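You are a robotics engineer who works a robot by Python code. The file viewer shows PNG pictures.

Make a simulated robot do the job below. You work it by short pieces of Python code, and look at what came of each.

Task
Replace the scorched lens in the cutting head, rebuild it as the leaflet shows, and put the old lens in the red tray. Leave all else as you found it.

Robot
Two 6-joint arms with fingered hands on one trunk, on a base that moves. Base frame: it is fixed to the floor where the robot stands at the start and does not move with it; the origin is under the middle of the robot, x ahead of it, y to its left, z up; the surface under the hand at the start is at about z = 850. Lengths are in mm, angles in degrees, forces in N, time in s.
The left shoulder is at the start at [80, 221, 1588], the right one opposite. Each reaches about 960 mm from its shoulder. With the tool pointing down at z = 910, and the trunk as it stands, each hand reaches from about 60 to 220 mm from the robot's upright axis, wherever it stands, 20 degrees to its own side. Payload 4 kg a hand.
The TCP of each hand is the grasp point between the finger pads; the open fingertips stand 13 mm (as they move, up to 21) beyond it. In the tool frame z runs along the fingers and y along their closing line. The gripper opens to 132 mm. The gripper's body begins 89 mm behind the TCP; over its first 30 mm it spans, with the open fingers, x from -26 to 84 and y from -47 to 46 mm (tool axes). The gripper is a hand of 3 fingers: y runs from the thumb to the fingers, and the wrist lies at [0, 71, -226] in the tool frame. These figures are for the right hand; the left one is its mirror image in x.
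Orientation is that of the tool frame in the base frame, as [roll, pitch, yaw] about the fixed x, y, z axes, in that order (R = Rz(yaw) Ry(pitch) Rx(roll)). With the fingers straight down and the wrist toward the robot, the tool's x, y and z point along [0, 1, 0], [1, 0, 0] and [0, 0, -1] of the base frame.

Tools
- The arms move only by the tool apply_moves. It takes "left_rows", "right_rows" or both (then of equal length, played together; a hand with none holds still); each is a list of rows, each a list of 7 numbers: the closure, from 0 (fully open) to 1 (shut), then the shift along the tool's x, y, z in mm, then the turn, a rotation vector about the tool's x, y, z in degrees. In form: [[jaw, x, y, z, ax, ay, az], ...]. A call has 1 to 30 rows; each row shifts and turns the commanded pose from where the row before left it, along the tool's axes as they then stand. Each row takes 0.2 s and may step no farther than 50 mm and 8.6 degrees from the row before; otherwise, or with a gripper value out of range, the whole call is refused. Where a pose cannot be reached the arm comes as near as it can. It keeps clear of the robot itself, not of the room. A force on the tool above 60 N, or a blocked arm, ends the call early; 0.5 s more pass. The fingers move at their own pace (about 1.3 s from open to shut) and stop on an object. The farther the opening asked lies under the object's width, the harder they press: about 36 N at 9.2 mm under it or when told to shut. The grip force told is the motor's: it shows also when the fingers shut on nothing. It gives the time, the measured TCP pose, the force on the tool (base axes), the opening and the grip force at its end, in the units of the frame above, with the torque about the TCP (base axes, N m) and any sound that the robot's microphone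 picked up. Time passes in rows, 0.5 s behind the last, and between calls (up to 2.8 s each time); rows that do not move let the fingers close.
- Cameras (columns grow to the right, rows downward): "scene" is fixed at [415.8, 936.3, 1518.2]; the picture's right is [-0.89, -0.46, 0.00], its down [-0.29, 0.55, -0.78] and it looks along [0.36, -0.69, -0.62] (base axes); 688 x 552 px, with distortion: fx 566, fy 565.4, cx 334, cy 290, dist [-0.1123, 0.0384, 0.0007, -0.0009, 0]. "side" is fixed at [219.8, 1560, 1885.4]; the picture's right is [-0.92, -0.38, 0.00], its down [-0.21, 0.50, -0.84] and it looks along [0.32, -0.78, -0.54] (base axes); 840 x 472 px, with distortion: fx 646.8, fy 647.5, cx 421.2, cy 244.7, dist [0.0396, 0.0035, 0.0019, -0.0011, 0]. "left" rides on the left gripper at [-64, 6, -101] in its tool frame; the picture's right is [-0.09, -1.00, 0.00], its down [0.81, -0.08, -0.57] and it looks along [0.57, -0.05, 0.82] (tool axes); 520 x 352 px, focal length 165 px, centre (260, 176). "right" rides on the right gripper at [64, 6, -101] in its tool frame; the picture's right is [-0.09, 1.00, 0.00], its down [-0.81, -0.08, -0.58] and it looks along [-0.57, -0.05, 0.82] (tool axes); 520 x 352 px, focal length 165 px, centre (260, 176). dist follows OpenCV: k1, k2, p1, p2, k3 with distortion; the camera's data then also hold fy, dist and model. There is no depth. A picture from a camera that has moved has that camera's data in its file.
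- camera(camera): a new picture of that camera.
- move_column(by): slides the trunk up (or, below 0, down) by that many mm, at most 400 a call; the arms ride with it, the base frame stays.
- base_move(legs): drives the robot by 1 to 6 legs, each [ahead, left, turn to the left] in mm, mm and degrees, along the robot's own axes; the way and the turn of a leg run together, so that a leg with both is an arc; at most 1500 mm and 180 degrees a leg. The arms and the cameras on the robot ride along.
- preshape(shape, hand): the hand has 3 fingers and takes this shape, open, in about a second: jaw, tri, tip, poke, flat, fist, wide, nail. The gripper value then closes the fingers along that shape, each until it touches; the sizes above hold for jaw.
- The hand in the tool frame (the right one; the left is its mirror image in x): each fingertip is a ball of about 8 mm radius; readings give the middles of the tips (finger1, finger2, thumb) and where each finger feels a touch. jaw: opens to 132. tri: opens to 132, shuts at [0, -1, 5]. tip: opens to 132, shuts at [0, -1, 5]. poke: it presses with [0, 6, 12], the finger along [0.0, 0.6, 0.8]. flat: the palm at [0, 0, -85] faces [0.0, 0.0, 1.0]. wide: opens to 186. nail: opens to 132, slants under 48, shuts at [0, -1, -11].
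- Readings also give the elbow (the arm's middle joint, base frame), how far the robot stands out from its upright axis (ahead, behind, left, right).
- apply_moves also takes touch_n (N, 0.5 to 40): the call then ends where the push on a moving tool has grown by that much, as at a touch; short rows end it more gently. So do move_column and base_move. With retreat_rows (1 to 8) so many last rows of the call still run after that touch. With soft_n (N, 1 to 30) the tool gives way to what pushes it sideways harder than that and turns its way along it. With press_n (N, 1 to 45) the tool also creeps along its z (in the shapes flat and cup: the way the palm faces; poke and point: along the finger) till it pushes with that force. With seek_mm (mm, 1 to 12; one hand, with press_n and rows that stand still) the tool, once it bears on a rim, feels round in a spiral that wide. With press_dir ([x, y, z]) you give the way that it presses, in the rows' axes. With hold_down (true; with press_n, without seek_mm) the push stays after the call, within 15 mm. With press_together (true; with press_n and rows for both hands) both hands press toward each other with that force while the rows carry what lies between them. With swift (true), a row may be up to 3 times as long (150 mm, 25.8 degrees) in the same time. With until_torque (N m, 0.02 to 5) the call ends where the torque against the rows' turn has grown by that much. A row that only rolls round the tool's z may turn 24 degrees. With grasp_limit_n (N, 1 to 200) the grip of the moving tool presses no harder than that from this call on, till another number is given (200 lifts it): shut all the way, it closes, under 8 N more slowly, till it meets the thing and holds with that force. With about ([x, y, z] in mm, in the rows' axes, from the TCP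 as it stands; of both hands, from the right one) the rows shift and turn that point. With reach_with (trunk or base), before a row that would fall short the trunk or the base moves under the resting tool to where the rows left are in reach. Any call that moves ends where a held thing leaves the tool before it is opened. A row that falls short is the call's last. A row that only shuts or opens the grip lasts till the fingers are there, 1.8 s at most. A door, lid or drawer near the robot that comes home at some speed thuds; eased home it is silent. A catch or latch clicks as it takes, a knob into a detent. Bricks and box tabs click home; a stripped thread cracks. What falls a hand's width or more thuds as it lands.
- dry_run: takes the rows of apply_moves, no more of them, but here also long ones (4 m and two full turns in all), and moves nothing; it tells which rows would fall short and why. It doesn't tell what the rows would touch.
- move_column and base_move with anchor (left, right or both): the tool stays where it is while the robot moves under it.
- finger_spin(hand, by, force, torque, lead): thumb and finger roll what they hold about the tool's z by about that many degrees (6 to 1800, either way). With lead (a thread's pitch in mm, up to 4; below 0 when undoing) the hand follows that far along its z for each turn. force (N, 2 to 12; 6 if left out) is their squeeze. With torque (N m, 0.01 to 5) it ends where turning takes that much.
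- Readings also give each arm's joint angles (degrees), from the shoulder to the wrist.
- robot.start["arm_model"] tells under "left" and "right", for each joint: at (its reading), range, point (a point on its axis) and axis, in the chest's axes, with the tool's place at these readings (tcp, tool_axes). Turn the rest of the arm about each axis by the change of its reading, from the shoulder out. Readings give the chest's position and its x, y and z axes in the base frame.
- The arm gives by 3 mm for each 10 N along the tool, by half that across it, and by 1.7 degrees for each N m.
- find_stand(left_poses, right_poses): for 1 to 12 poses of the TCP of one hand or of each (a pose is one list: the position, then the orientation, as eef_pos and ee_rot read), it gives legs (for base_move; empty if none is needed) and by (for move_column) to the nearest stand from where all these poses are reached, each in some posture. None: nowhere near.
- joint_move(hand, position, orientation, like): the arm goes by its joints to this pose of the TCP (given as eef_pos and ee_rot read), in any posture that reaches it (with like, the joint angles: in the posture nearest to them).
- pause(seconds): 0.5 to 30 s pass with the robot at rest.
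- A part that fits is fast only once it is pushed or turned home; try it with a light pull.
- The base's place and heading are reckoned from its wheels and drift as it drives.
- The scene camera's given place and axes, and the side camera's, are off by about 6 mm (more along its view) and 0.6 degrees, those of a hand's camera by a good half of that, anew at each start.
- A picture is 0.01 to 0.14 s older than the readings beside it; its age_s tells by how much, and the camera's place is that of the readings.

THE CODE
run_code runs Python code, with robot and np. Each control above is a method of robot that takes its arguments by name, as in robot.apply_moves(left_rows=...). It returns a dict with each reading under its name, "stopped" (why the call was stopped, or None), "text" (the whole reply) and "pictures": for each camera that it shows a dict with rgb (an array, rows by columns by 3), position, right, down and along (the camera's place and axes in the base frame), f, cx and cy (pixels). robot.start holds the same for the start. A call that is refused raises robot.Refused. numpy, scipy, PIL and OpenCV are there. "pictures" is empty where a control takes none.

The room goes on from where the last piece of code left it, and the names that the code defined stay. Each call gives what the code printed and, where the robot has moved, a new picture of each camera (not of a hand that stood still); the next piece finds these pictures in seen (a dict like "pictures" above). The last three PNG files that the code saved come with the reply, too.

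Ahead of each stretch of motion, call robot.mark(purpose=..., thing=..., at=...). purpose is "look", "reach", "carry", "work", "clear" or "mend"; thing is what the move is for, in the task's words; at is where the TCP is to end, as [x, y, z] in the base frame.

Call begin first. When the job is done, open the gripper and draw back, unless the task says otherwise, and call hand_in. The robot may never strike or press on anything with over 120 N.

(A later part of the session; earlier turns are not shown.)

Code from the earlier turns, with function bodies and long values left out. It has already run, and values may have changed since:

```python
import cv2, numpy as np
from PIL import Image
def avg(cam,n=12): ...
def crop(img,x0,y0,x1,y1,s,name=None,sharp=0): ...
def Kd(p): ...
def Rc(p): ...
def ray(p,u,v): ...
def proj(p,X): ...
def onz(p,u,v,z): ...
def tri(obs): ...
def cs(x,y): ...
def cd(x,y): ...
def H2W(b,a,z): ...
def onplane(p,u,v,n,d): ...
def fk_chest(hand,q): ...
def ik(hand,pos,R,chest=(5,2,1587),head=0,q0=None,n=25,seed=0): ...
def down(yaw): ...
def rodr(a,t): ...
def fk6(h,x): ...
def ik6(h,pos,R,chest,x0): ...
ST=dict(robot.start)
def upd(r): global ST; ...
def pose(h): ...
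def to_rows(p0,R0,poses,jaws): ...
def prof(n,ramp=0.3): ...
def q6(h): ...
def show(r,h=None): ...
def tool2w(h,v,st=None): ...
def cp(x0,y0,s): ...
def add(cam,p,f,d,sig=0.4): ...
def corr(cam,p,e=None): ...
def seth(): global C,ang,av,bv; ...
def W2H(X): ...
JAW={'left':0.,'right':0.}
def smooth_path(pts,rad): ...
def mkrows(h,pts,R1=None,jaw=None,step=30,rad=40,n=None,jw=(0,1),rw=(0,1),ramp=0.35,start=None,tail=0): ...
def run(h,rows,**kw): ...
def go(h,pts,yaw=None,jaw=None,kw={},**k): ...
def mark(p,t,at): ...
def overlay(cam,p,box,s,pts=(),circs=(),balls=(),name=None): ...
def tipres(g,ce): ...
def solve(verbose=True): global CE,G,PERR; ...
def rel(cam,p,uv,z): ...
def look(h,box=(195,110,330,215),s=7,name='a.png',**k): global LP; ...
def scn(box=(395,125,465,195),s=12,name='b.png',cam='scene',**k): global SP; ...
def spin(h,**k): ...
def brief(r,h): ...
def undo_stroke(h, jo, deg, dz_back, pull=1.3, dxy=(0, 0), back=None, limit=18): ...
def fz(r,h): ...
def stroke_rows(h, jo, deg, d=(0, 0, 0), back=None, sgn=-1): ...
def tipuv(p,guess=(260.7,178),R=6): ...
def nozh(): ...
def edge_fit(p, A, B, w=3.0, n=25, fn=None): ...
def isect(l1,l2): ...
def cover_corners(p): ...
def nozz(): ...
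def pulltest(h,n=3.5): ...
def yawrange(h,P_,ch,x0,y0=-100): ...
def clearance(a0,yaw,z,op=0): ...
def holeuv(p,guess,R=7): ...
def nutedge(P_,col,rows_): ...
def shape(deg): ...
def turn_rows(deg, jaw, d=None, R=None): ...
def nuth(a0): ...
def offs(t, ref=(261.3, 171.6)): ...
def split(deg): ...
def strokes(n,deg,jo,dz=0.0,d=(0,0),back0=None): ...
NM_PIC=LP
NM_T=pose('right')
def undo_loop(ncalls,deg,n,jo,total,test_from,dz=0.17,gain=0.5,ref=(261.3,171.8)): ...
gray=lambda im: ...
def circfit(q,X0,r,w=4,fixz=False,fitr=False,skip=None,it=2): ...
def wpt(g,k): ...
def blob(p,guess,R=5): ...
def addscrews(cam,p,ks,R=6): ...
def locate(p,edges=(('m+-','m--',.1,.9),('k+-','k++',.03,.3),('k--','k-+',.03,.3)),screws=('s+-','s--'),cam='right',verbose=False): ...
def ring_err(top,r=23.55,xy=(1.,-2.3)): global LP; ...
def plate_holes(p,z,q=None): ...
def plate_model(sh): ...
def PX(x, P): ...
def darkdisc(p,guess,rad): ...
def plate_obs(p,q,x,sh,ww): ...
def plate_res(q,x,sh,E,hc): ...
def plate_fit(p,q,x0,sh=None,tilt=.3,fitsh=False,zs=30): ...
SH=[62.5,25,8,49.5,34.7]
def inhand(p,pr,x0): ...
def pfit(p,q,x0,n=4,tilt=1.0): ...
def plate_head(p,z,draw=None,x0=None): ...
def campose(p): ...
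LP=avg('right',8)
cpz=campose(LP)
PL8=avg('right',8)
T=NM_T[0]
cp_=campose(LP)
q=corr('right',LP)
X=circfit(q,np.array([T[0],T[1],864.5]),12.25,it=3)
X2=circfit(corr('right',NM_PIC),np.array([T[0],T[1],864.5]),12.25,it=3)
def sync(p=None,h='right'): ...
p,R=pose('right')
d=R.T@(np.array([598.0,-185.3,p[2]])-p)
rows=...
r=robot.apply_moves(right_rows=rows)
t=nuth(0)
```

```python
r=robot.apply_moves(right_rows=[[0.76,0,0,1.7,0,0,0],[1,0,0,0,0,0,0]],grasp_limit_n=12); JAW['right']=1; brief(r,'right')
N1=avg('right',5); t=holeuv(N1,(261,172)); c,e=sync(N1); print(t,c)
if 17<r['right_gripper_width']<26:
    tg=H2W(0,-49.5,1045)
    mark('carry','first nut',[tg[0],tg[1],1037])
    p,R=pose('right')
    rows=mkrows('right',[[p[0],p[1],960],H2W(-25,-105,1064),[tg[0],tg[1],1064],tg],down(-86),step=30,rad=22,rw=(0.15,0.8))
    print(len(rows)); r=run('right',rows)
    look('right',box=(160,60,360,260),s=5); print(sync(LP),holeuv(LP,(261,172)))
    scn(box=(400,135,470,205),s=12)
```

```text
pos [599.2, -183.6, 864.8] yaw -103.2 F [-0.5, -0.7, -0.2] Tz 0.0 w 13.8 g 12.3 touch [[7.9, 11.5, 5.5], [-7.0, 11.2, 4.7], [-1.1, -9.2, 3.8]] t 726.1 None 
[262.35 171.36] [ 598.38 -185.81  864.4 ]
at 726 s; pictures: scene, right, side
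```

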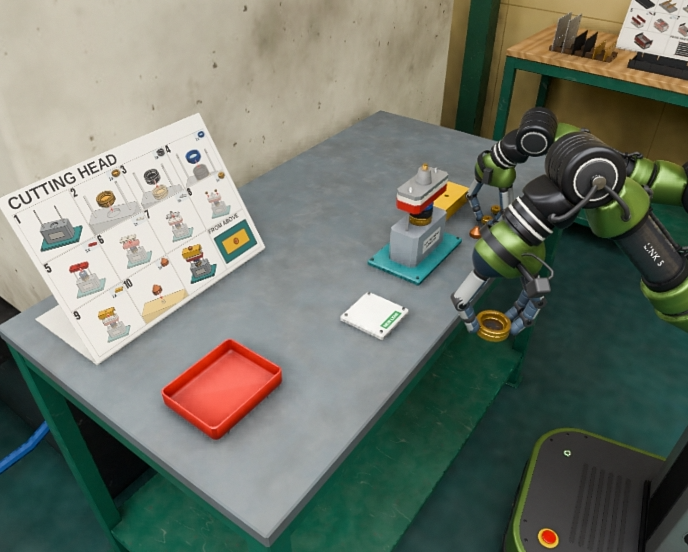

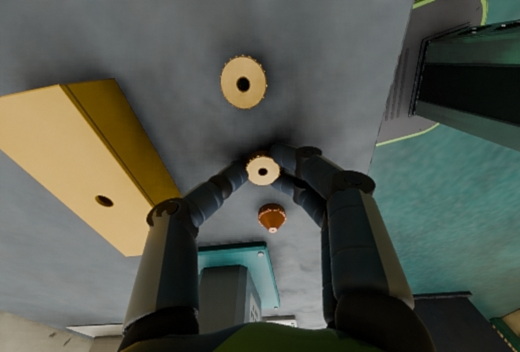

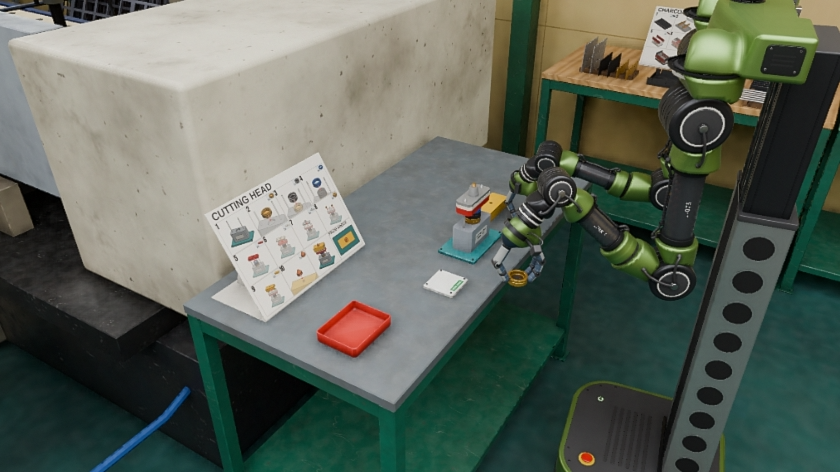

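```python
tg=H2W(0.6,-49.3,1045)
mark('carry','first nut',[tg[0],tg[1],1037])
p,R=pose('right')
rows=mkrows('right',[[p[0],p[1],960],H2W(-25,-105,1064),[tg[0],tg[1],1064],tg],down(-86),step=30,rad=22,rw=(0.15,0.8))
print(len(rows)); r=run('right',rows)
look('right',box=(160,60,360,260),s=5); print(sync(LP),holeuv(LP,(261,172)))
scn(box=(400,135,470,205),s=12)
```

```text
16
right pos [693.4, -47.9, 1045.8] rot [179.9, 0.0, -86.1] F [1.0, 0.2, -1.7] T [-0.01, -0.03, -0.03] w 14.3 g 12.0 tips [[12.4, 15.0, 5.1], [-11.6, 13.6, 4.4], [0.0, -16.3, 3.8]]
t 730.0 stopped None | chest axes: [[1.0, 0.0004, -0.0021], [-0.0004, 1.0, -0.0007], [0.0021, 0.0007, 1.0]]
  >> ["right joints allow a turn about the tool's z of: [60.0, 0.0]"] ['right_touch: [[8.3, 11.2, 4.7], [-7.2, 10.6, 6.5], [-0.6, -9.8, 4.0]]']
  H: [   0.81  -48.08 1045.8 ]
(array([ 693.88,  -47.1 , 1044.84]), array([-179.93,   -0.15,  -86.09])) [262.34 171.63]
at 730 s; pictures: scene, right, side, a.png, b.png
```

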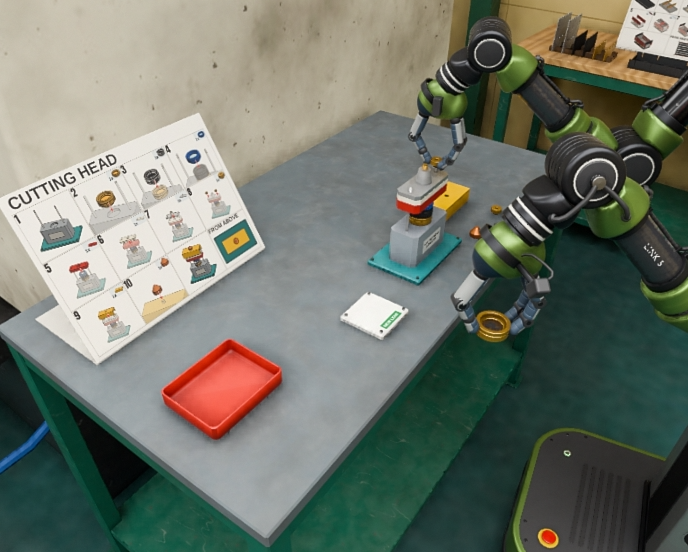

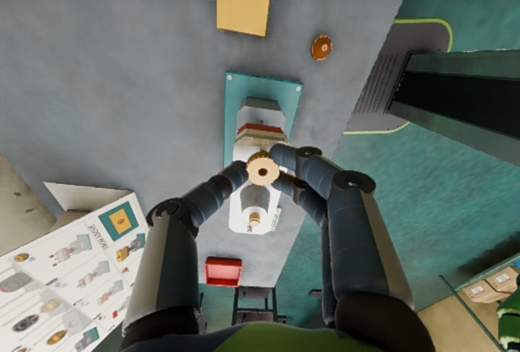

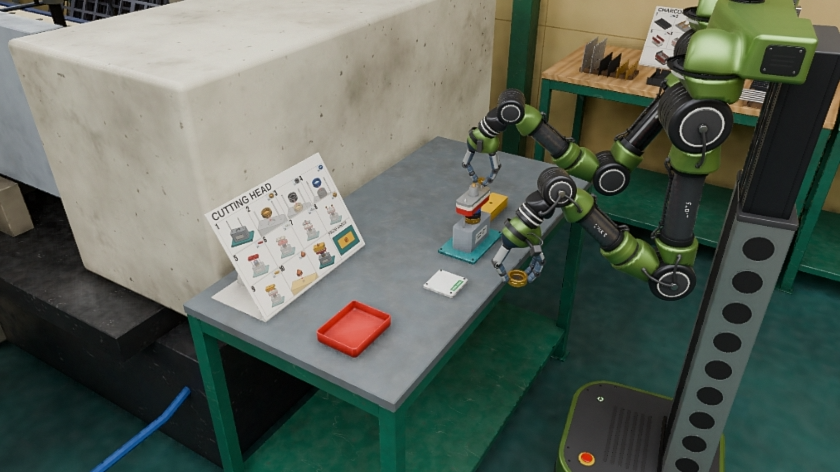

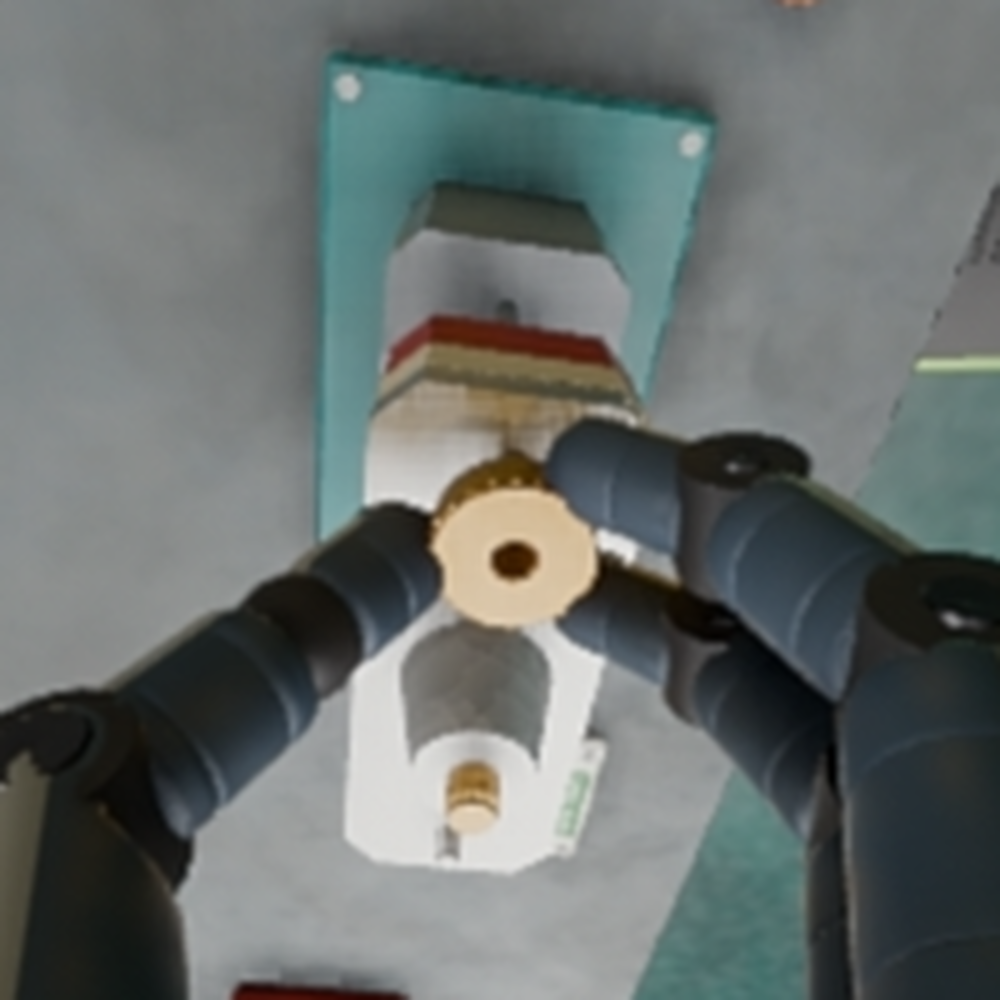

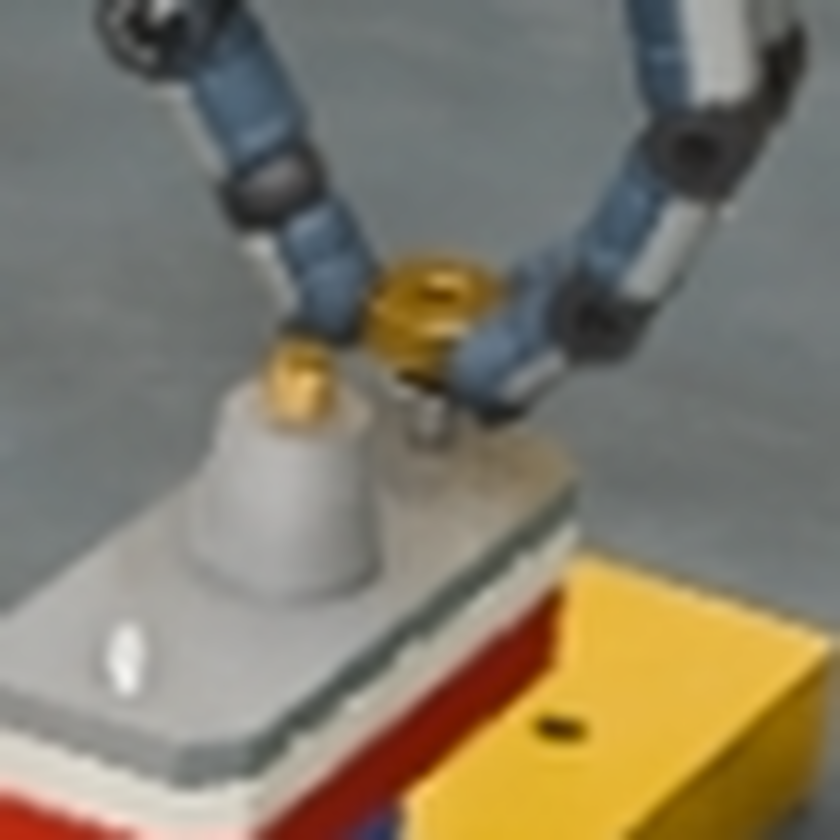

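```python
def nut_head(p,q=None,tz=0.6):
    q=locate(p,edges=(('m+-','m--',.1,.9),),verbose=True) if q is None else q
    c,e=campose(p); dz=q['position'][2]-corr('right',p)['position'][2]
    hc=darkdisc(p,holeuv(p,(261.5,172)),4)[0]
    X=onz(q,*hc,c[2]+dz-tz); X2=circfit(q,X,12.25,w=2.5,it=2)
    print(' nut',hc,W2H(X),'circle',W2H(X2[0]),X2[2:]); return W2H(X)
nut_head(LP)
q=locate(LP,edges=(('m+-','m--',.1,.9),))
im=crop(LP['rgb'],200,60,320,250,7).copy()
f=lambda uv:tuple(int(v) for v in ((np.array(uv)-[200,60]+.5)*7-.5))
for X in [H2W(0,-49.5,932.2),H2W(0,-49.5,1018.7),H2W(0,-49.5,1025.6),H2W(0,49.5,1025.6),H2W(0,0,1053.4)]+list(PX(np.array([-.4,.3,1018.8,0,0,0]),plate_model(SH))):
    cv2.drawMarker(im,f(proj(q,X)[0]),(255,0,255),cv2.MARKER_CROSS,12,1)
Image.fromarray(im).save('a.png')
```

```text
locate [0.28, 0.39, -1.17, -0.1, -0.02, -0.01] rms 0.46
 nut [262.37 171.69] [  -0.29  -47.07 1045.42] circle [  -0.3   -47.18 1045.81] (0.2770714637218994, 60)
at 730 s; pictures: a.png
```

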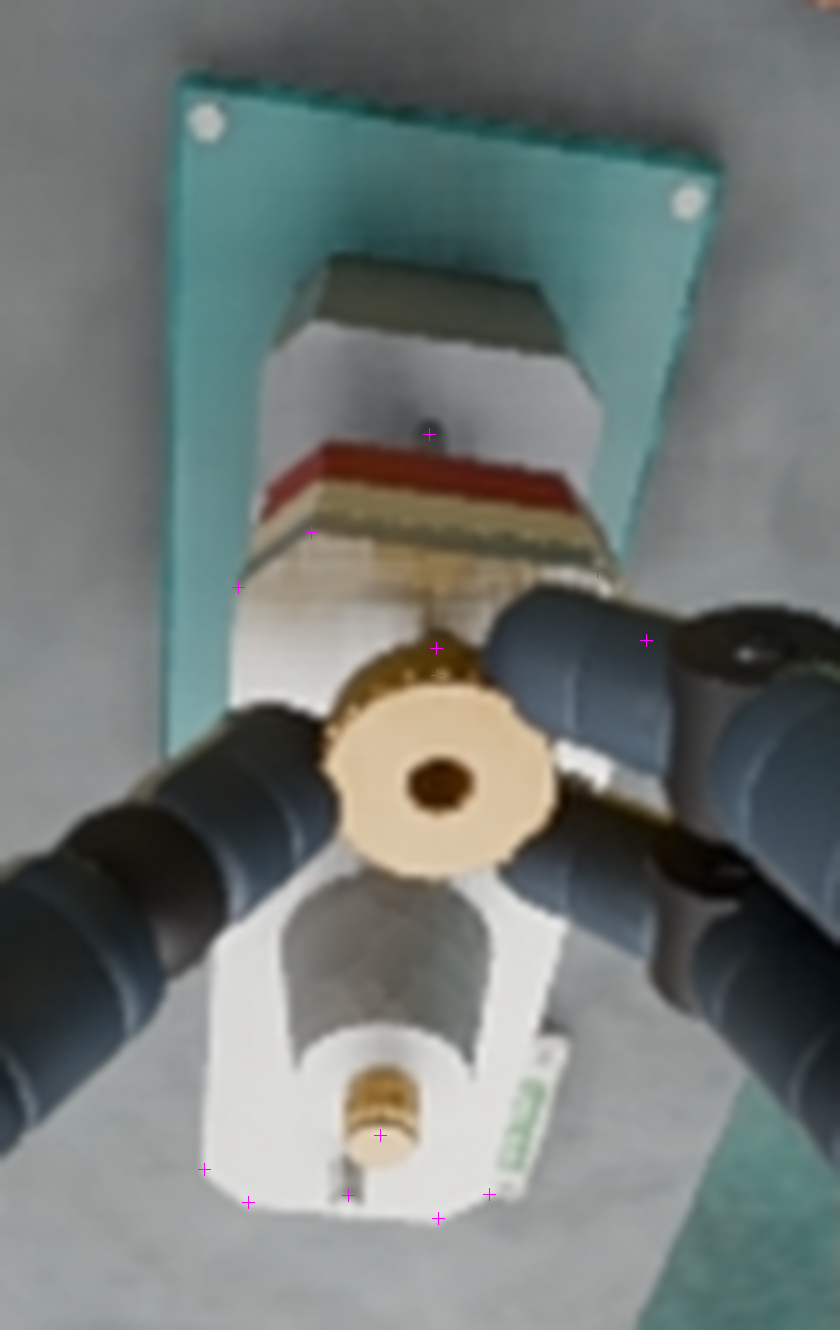

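```python
def hmove(db,da,h='right'):
    R=pose(h)[1]; return R.T@(H2W(db,da,0)-H2W(0,0,0))
d=hmove(0.3,-2.4)
r=robot.apply_moves(right_rows=[[1,d[0]*.6,d[1]*.6,1.5,0,0,0],[1,d[0]*.4,d[1]*.4,1.5,0,0,0],[1,0,0,0.8,0,0,0]]); brief(r,'right')
LP=avg('right',6); print(sync(LP)); nut_head(LP)
```

```text
pos [694.4, -50.6, 1041.8] yaw -86.0 F [0.1, 0.0, -0.8] Tz 0.04 w 14.3 g 12.0 touch [[8.3, 10.9, 5.8], [-6.5, 11.1, 5.1], [-0.8, -9.8, 4.7]] t 731.0 None 
(array([ 694.07,  -51.36, 1042.26]), array([-179.97,   -0.13,  -86.08]))
locate [-0.04, 0.81, 0.37, -0.04, -0.01, -0.0] rms 0.52
 nut [262.39 171.67] [   0.76  -49.84 1041.83] circle [   0.6   -49.56 1041.45] (0.2299882755111904, 60)
at 731 s; pictures: scene, right, side
```

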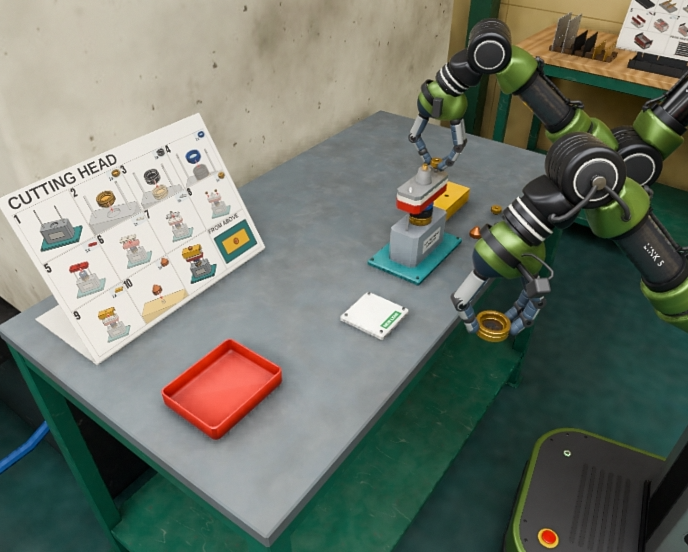

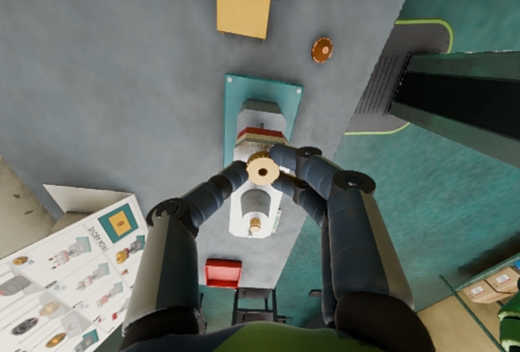

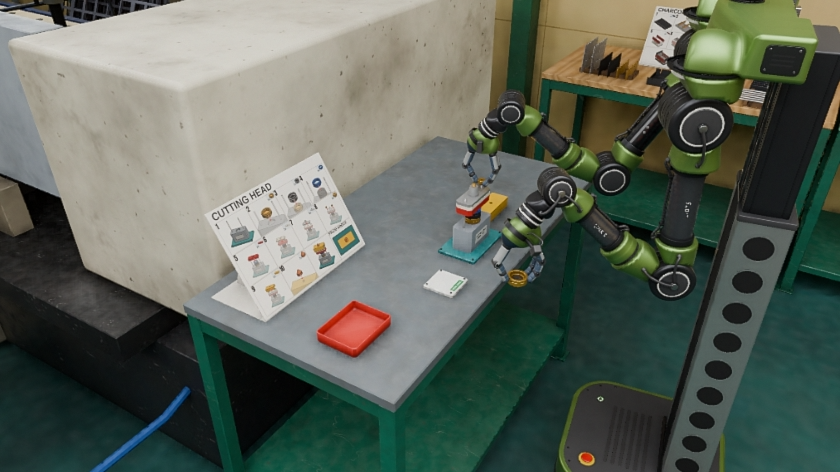

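```python
d=hmove(-0.5,0.1)
r=robot.apply_moves(right_rows=[[1,d[0],d[1],1.0,0,0,0]]+[[1,0,0,1.0,0,0,0]]*8,touch_n=3); brief(r,'right')
look('right',box=(200,110,320,240),s=7); print(sync(LP)); nut_head(LP)
scn(box=(400,135,470,205),s=12)
```

```text
pos [694.2, -49.5, 1037.2] yaw -86.0 F [-1.5, 1.9, -0.7] Tz -0.06 w 14.4 g 11.6 touch [[8.4, 11.3, 4.7], [-7.3, 10.8, 5.2], [-1.1, -8.4, 3.8]] t 732.6 stopped in row 6 (right hand): the force on the tool changed by as much as was asked; the commanded pose now lies on the row's line, as far along as the tool got 
(array([ 693.07,  -50.18, 1036.81]), array([179.82,  -0.07, -86.14]))
locate [-0.66, 0.82, -0.5, -0.09, 0.01, 0.01] rms 0.58
 nut [262.37 172.12] [   0.26  -48.95 1037.08] circle [   0.07  -48.78 1036.59] (0.25184759431982773, 60)
at 733 s; pictures: scene, right, side, a.png, b.png
```

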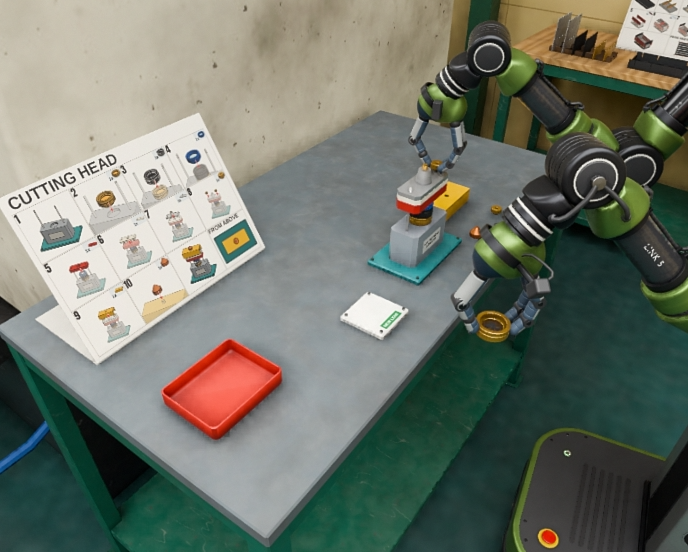

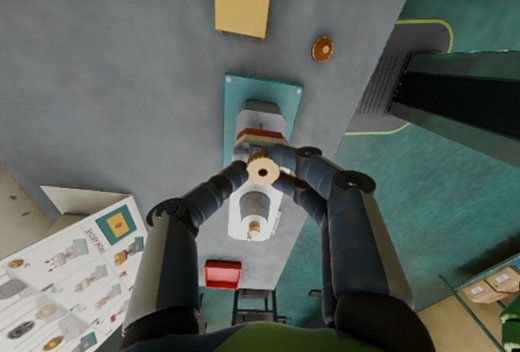

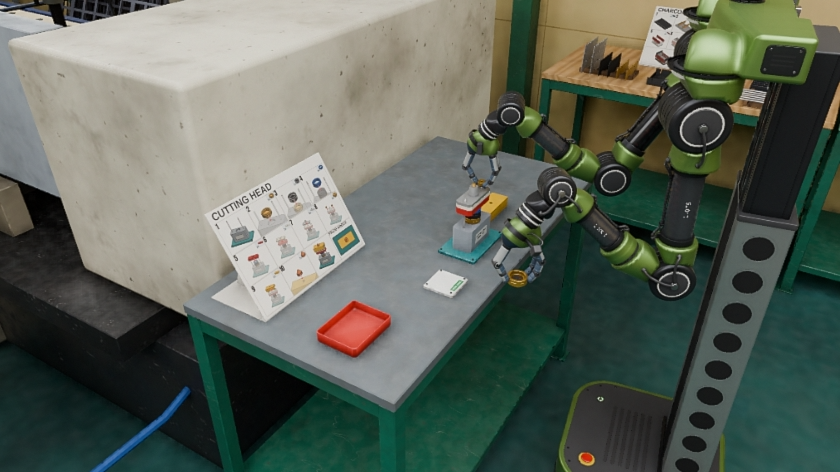

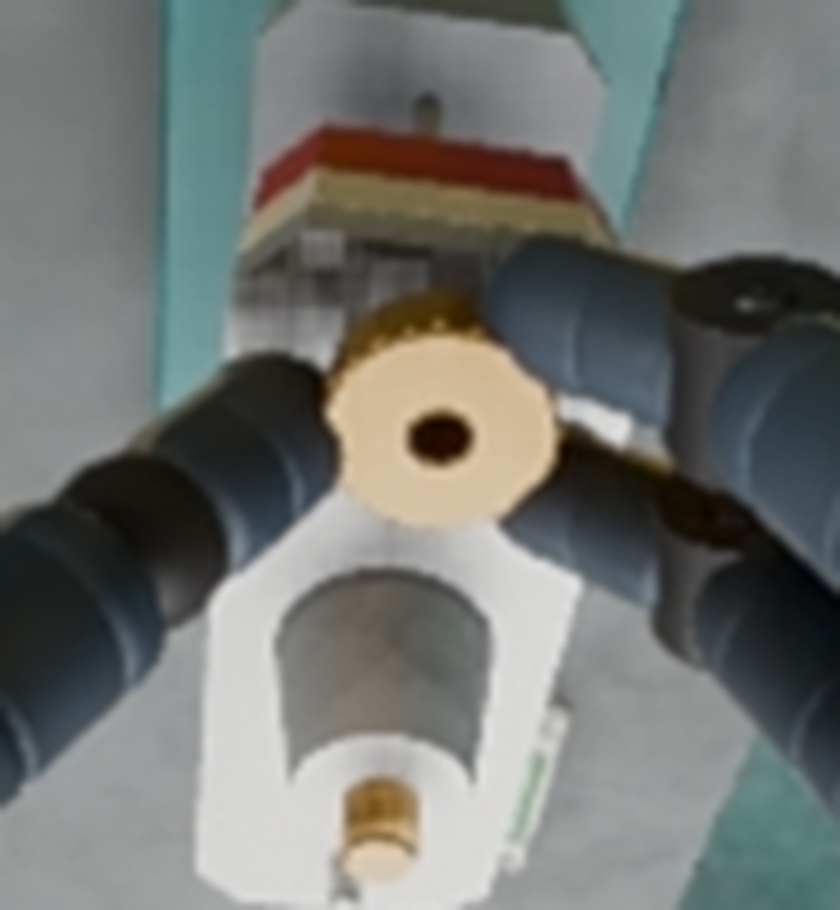

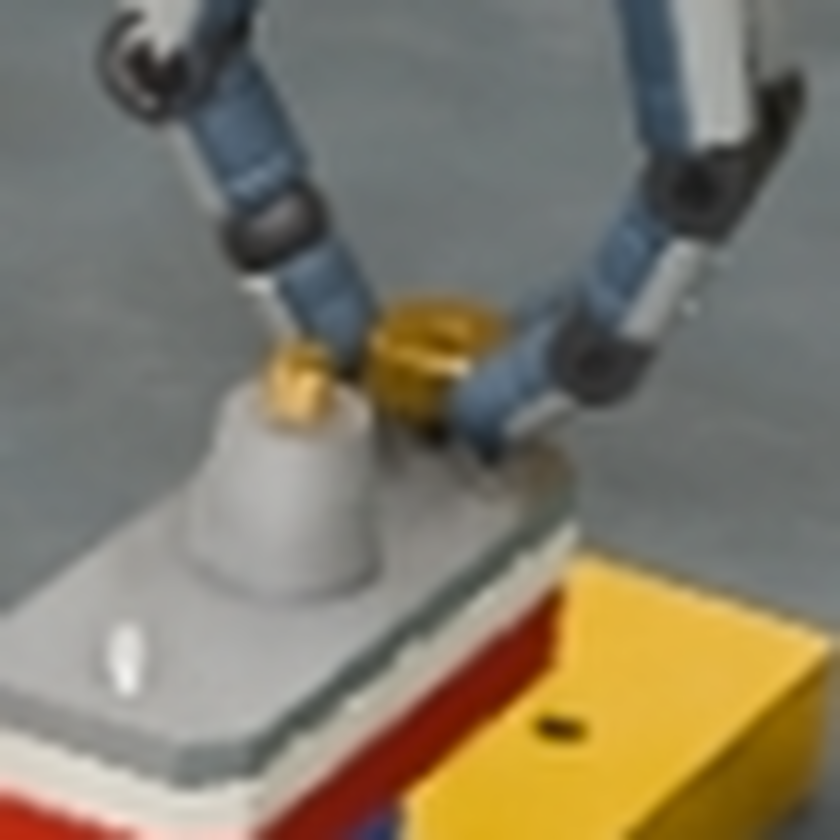

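```python
mark('work','first nut',[693.2,-49.5,1032.5])
r=robot.apply_moves(right_rows=[[1,0,0,0,0,0,0]]+[[1,0,0,0,0,0,a] for a in (6,10,11,11,10,6)],press_n=3); brief(r,'right')
look('right',box=(200,110,320,240),s=7); print(sync(LP)); nut_head(LP)
```

```text
pos [693.5, -49.6, 1037.7] yaw -140.3 F [-4.1, -0.9, 1.6] Tz 0.03 w 14.4 g 11.8 touch [[8.3, 11.1, 5.2], [-6.5, 9.9, 5.4], [-0.2, -10.1, 3.0]] t 734.5 None 
(array([ 692.83,  -52.3 , 1036.27]), array([-179.79,   -0.32, -140.21]))
locate [2.06, 1.38, -0.17, -0.02, -0.03, 0.07] rms 0.71
 nut [262.   171.86] [   0.44  -48.96 1036.59] circle [   0.46  -48.86 1036.35] (0.2287889997054089, 60)
at 735 s; pictures: scene, right, side, a.png
```

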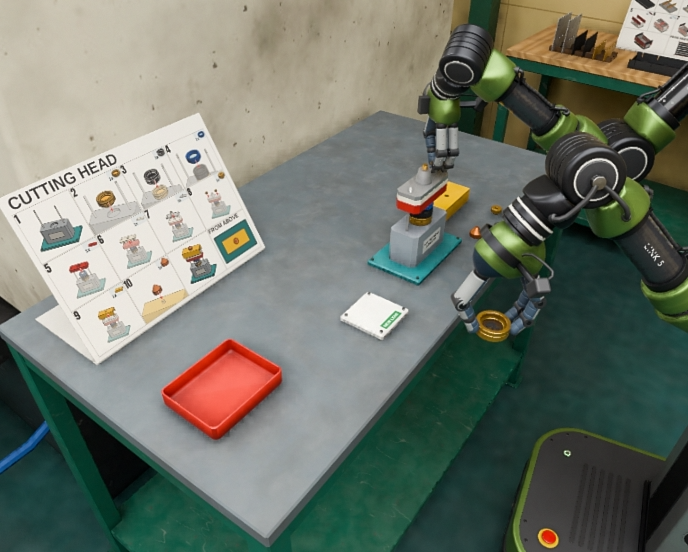

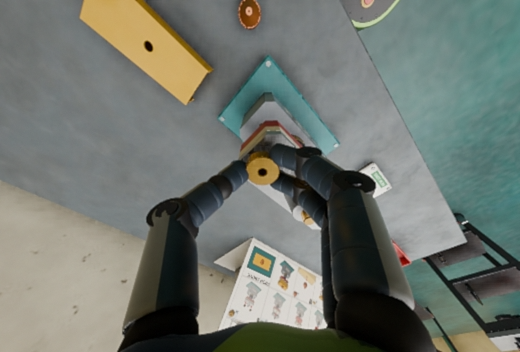

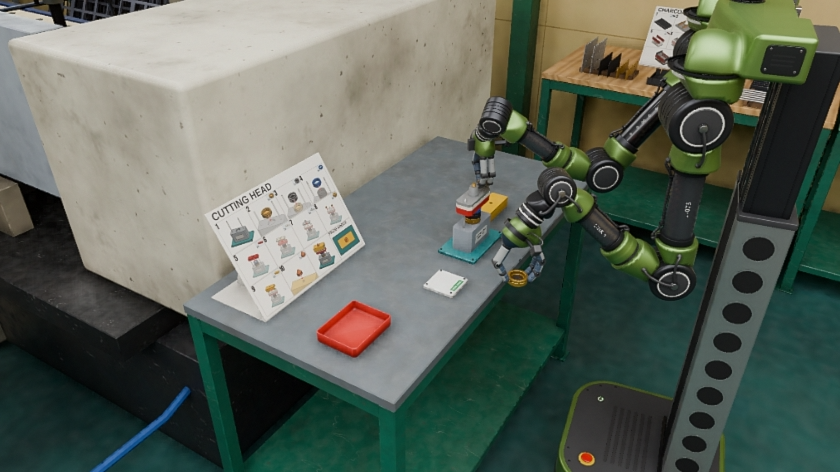

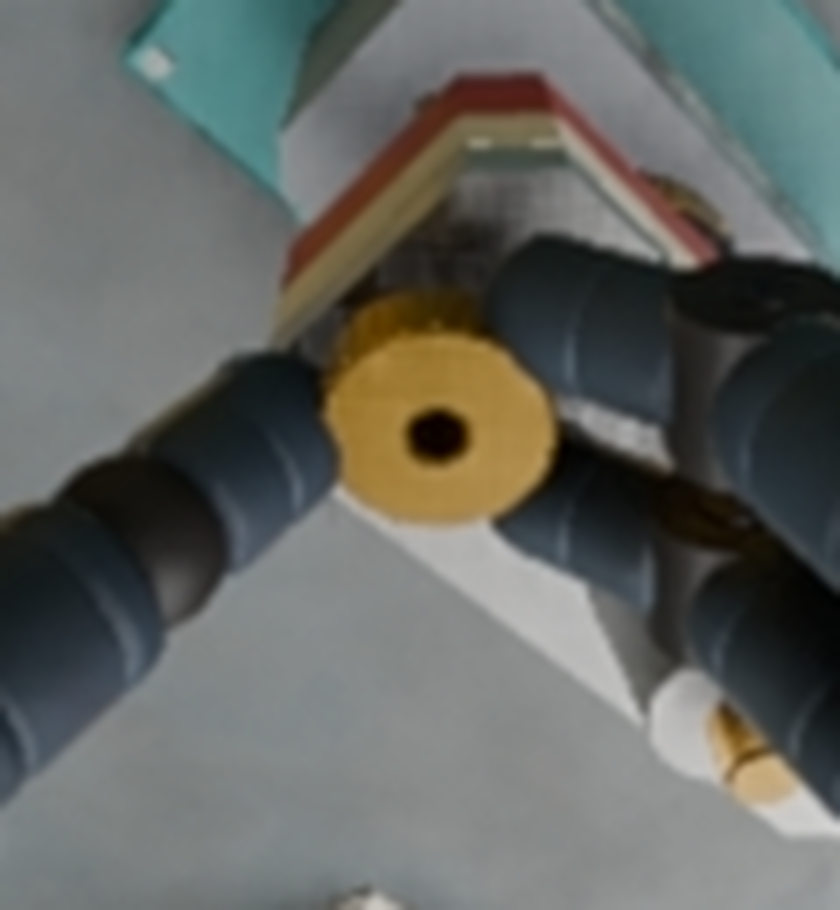

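```python
R=pose('right')[1]; d=R.T@np.array([-0.6,0,0])
rows=[[0.79,0,0,0,0,0,0],[0.79,d[0],d[1],0,0,0,-8]]+[[0.79,0,0,0,0,0,-a] for a in (19,19,9)]
r=robot.apply_moves(right_rows=rows); JAW['right']=0.79; brief(r,'right')
look('right',box=(200,110,320,240),s=7); print(sync(LP)); nut_head(LP)
scn(box=(400,135,470,205),s=12)
```

```text
pos [692.7, -49.8, 1035.3] yaw -85.2 F [0.0, 0.6, -0.2] Tz 0.01 w 26.4 g 0.0 touch None t 737.9 None 
(array([ 693.06,  -50.39, 1036.1 ]), array([179.82,  -0.25, -85.22]))
locate [-0.22, 0.33, -0.11, -0.07, 0.0, -0.01] rms 0.44
 nut [261.65 173.67] [   0.14  -47.93 1035.77] circle [   0.73  -49.28 1037.96] (0.2604410443344882, 60)
at 738 s; pictures: scene, right, side, a.png, b.png
```

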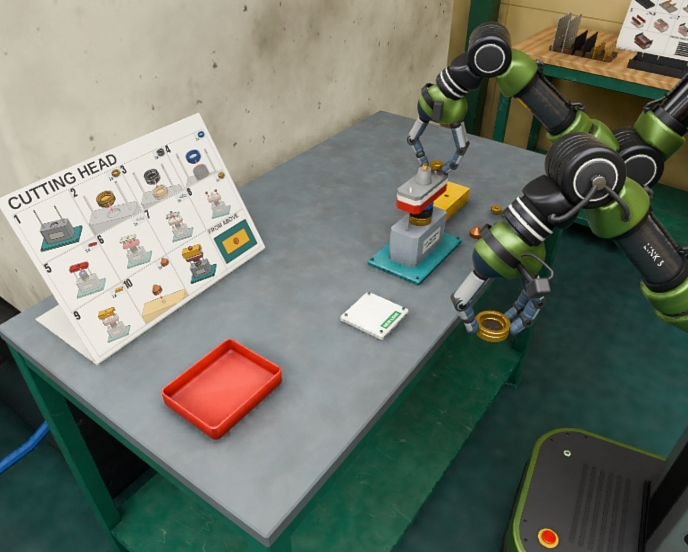

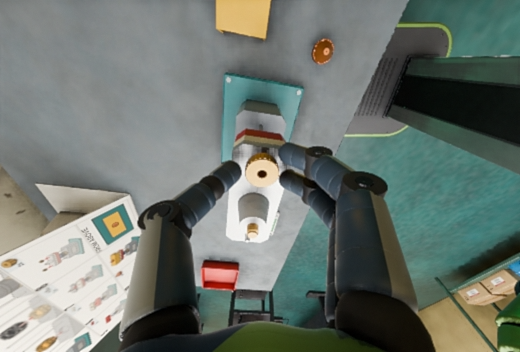

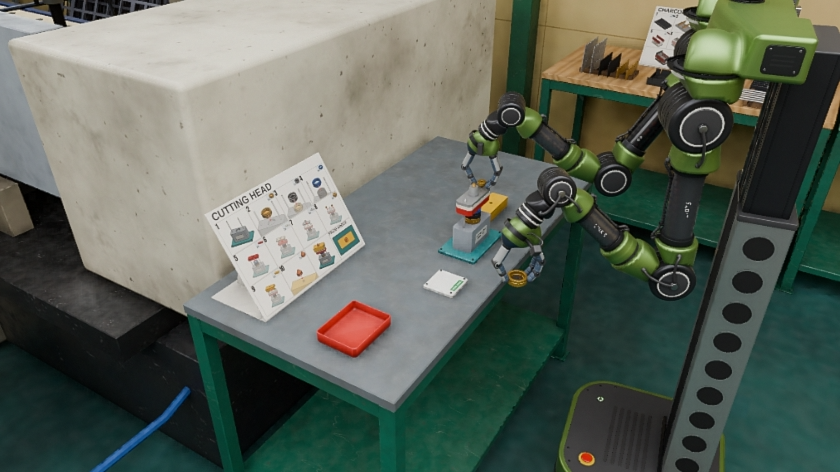

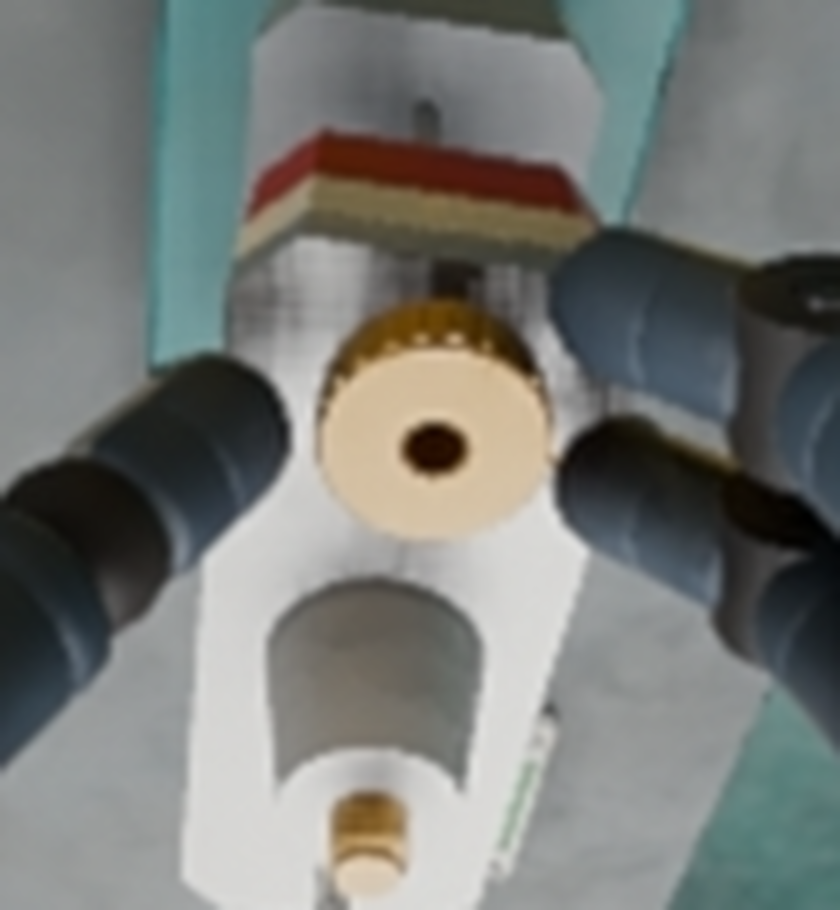

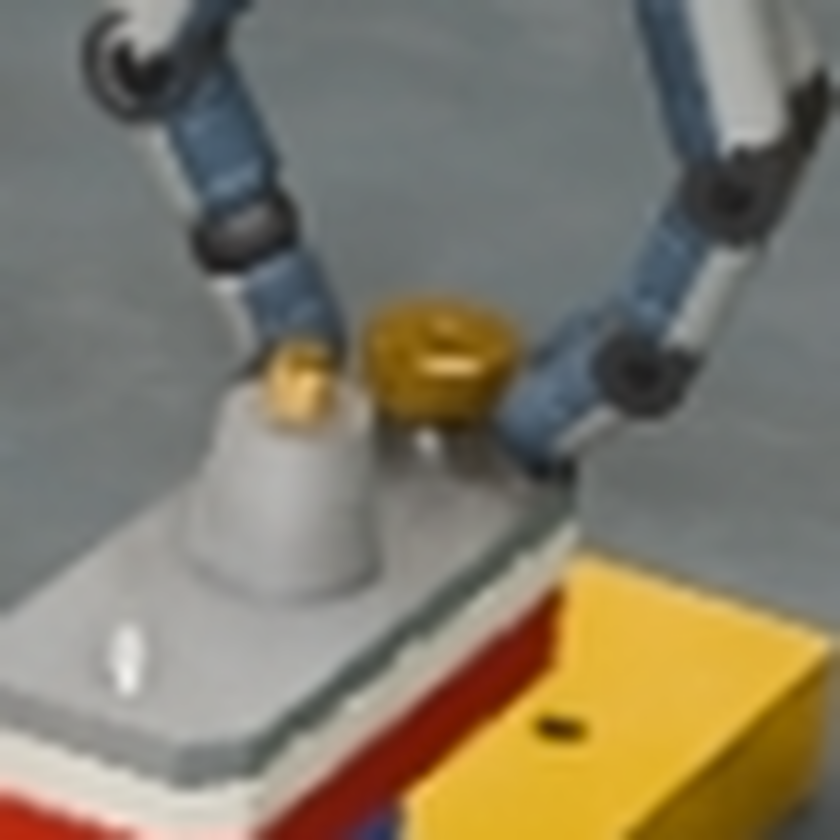

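```python
def nutz(p,a0,q=None):
    q=locate(p,edges=(('m+-','m--',.1,.9),)) if q is None else q
    hc=darkdisc(p,holeuv(p,(261.5,172)),4)[0]; o,dv=ray(q,*hc); A=H2W(0.3,a0,0)
    s=((A-o)[:2]@dv[:2])/(dv[:2]@dv[:2]); X=o+s*dv
    return hc,round(float(X[2]),2),round(float(np.linalg.norm((X-A)[:2])),2)
def scnut(box=(430,152,446,172)):
    im=avg('scene',6)['rgb'].astype(float); x0,y0,x1,y1=box; c=im[y0:y1,x0:x1]
    w=np.maximum(0,c[...,0]-c[...,2]-25); yy=np.mgrid[y0:y1,x0:x1][0]; return round(float((w*yy).sum()/w.sum()),2)
print('start',nutz(LP,-49.2),scnut())
NT=54
rows=[[1,0,0,0,0,0,0]]+[[1,0,0,0,0,0,a] for a in split(55)]+strokes(2,55,0.79,dz=-0.08)
r=robot.apply_moves(right_rows=rows); JAW['right']=1; brief(r,'right'); NT+=165
p=avg('right',4); print(NT,sync(p)[0],nutz(p,-49.2))
r=robot.apply_moves(right_rows=strokes(3,55,0.79,dz=-0.08)); brief(r,'right'); NT+=165
p=avg('right',4); print(NT,sync(p)[0],nutz(p,-49.2))
r=robot.apply_moves(right_rows=strokes(3,55,0.79,dz=-0.08)); brief(r,'right'); NT+=165
look('right',box=(200,110,320,240),s=7); print(NT,sync(LP)[0],nutz(LP,-49.2))
scn(box=(400,135,470,205),s=12)
```

```text
start (array([261.65, 173.67]), 1037.65, 0.09) 164.38
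 pos [693.1, -50.7, 1033.7] yaw -140.4 F [-1.4, -3.3, 0.1] Tz 0.04 w 17.5 g 12.4 touch [[8.4, 10.3, 4.8], [-7.7, 12.4, 3.5], [-0.7, -11.0, 2.8]] t 747.3 None 
219 [ 691.29  -51.16 1034.09] (array([262.5 , 174.18]), 1036.45, 0.41)
 pos [691.3, -50.1, 1034.3] yaw -140.3 F [-1.3, -2.4, -0.8] Tz 0.03 w 17.4 g 12.3 touch [[8.3, 11.4, 5.5], [-8.0, 9.0, 5.0], [0.2, -11.5, 3.1]] t 758.6 None 
384 [ 691.09  -51.28 1034.53] (array([260.99, 173.51]), 1036.07, 0.36)
 pos [693.2, -50.8, 1034.7] yaw -140.3 F [-0.6, -1.7, 0.8] Tz 0.03 w 18.2 g 12.2 touch [[8.0, 10.4, 5.2], [-7.1, 10.3, 5.3], [-1.6, -10.1, 2.6]] t 769.9 None 
549 [ 692.21  -51.18 1033.52] (array([261.85, 173.84]), 1034.6, 0.51)
at 770 s; pictures: scene, right, side, a.png, b.png
```

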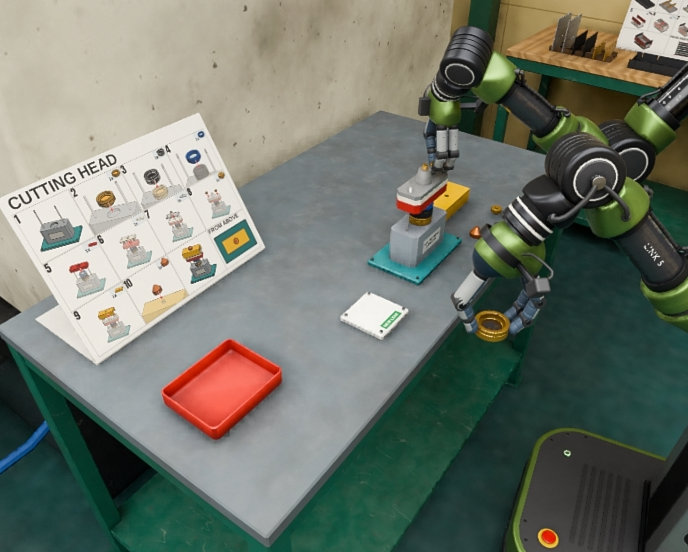

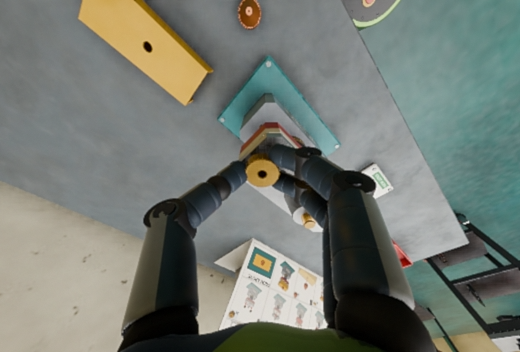

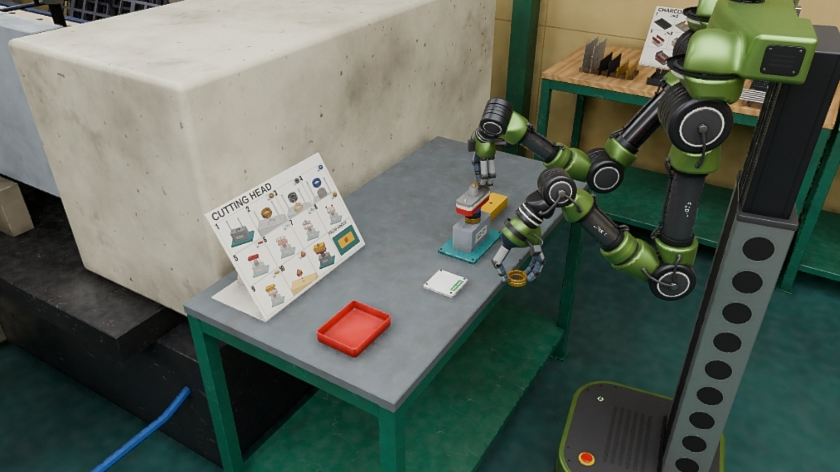

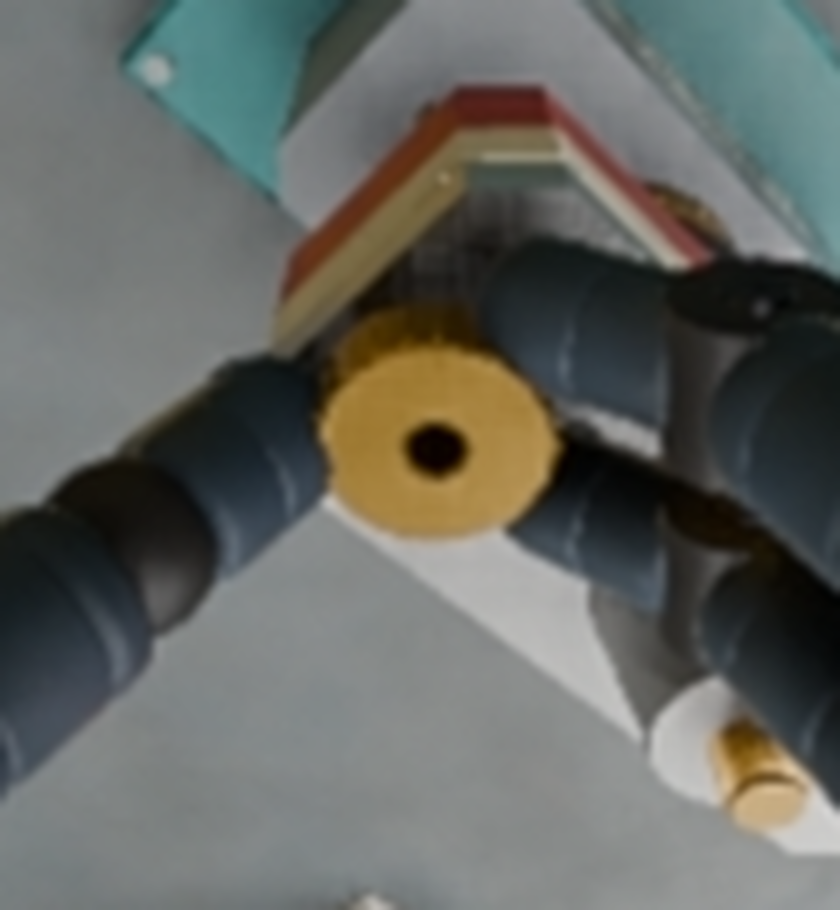

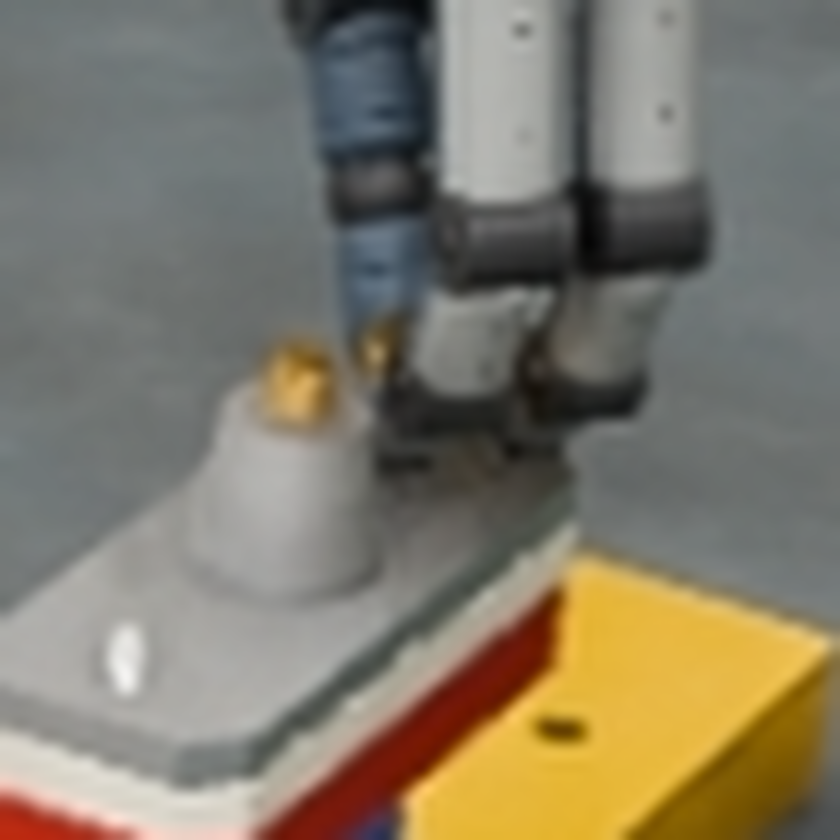

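```python
for i in range(5):
    r=robot.apply_moves(right_rows=strokes(3,55,0.79,dz=0.0)); brief(r,'right'); NT+=165
    p=avg('right',4); nz=nutz(p,-49.2); print(NT,sync(p)[0],nz)
    if r['stopped'] or abs(r['right_torque'][2])>0.11 or r['right_wrist_force'][2]>4 or abs(nz[0][0]-261.6)>2.5 or abs(nz[0][1]-172.8)>3: break
look('right',box=(200,110,320,240),s=7)
```

```text
pos [693.6, -50.8, 1035.0] yaw -140.3 F [-0.8, -2.8, 0.9] Tz 0.04 w 16.9 g 12.2 touch [[7.8, 11.1, 4.9], [-6.9, 12.7, 5.1], [-0.9, -9.4, 3.0]] t 781.0 None 
714 [ 692.1   -51.33 1033.8 ] (array([262.09, 173.14]), 1035.33, 0.09)
 pos [692.3, -51.2, 1034.9] yaw -140.4 F [-3.0, -4.0, 0.5] Tz 0.03 w 15.6 g 11.7 touch [[7.1, 12.1, 5.7], [-7.3, 11.1, 5.1], [0.6, -9.5, 3.9]] t 792.3 None 
879 [ 691.59  -52.74 1033.67] (array([262.6 , 173.34]), 1035.18, 0.03)
 pos [693.0, -50.3, 1034.3] yaw -140.4 F [-1.5, -4.2, -0.2] Tz 0.0 w 17.3 g 12.2 touch [[7.4, 10.9, 5.4], [-6.9, 11.1, 5.8], [-0.7, -9.5, 3.1]] t 804.1 None 
1044 [ 691.72  -52.03 1034.31] (array([261.84, 172.37]), 1034.81, 0.16)
 pos [693.1, -50.4, 1033.8] yaw -140.3 F [-0.4, -3.0, 0.1] Tz 0.08 w 18.1 g 11.9 touch [[7.2, 10.8, 5.4], [-6.8, 12.1, 5.1], [-0.9, -10.1, 2.8]] t 815.9 None 
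1209 [ 691.96  -52.27 1033.93] (array([262.01, 172.52]), 1033.92, 0.33)
 pos [692.7, -50.7, 1034.7] yaw -140.3 F [-3.7, -3.1, 0.6] Tz 0.03 w 16.7 g 12.2 touch [[7.5, 12.5, 4.8], [-8.3, 10.4, 4.8], [1.6, -9.5, 3.0]] t 827.4 None 
1374 [ 692.44  -50.93 1035.1 ] (array([262.06, 172.06]), 1034.19, 0.15)
at 827 s; pictures: scene, side, a.png
```

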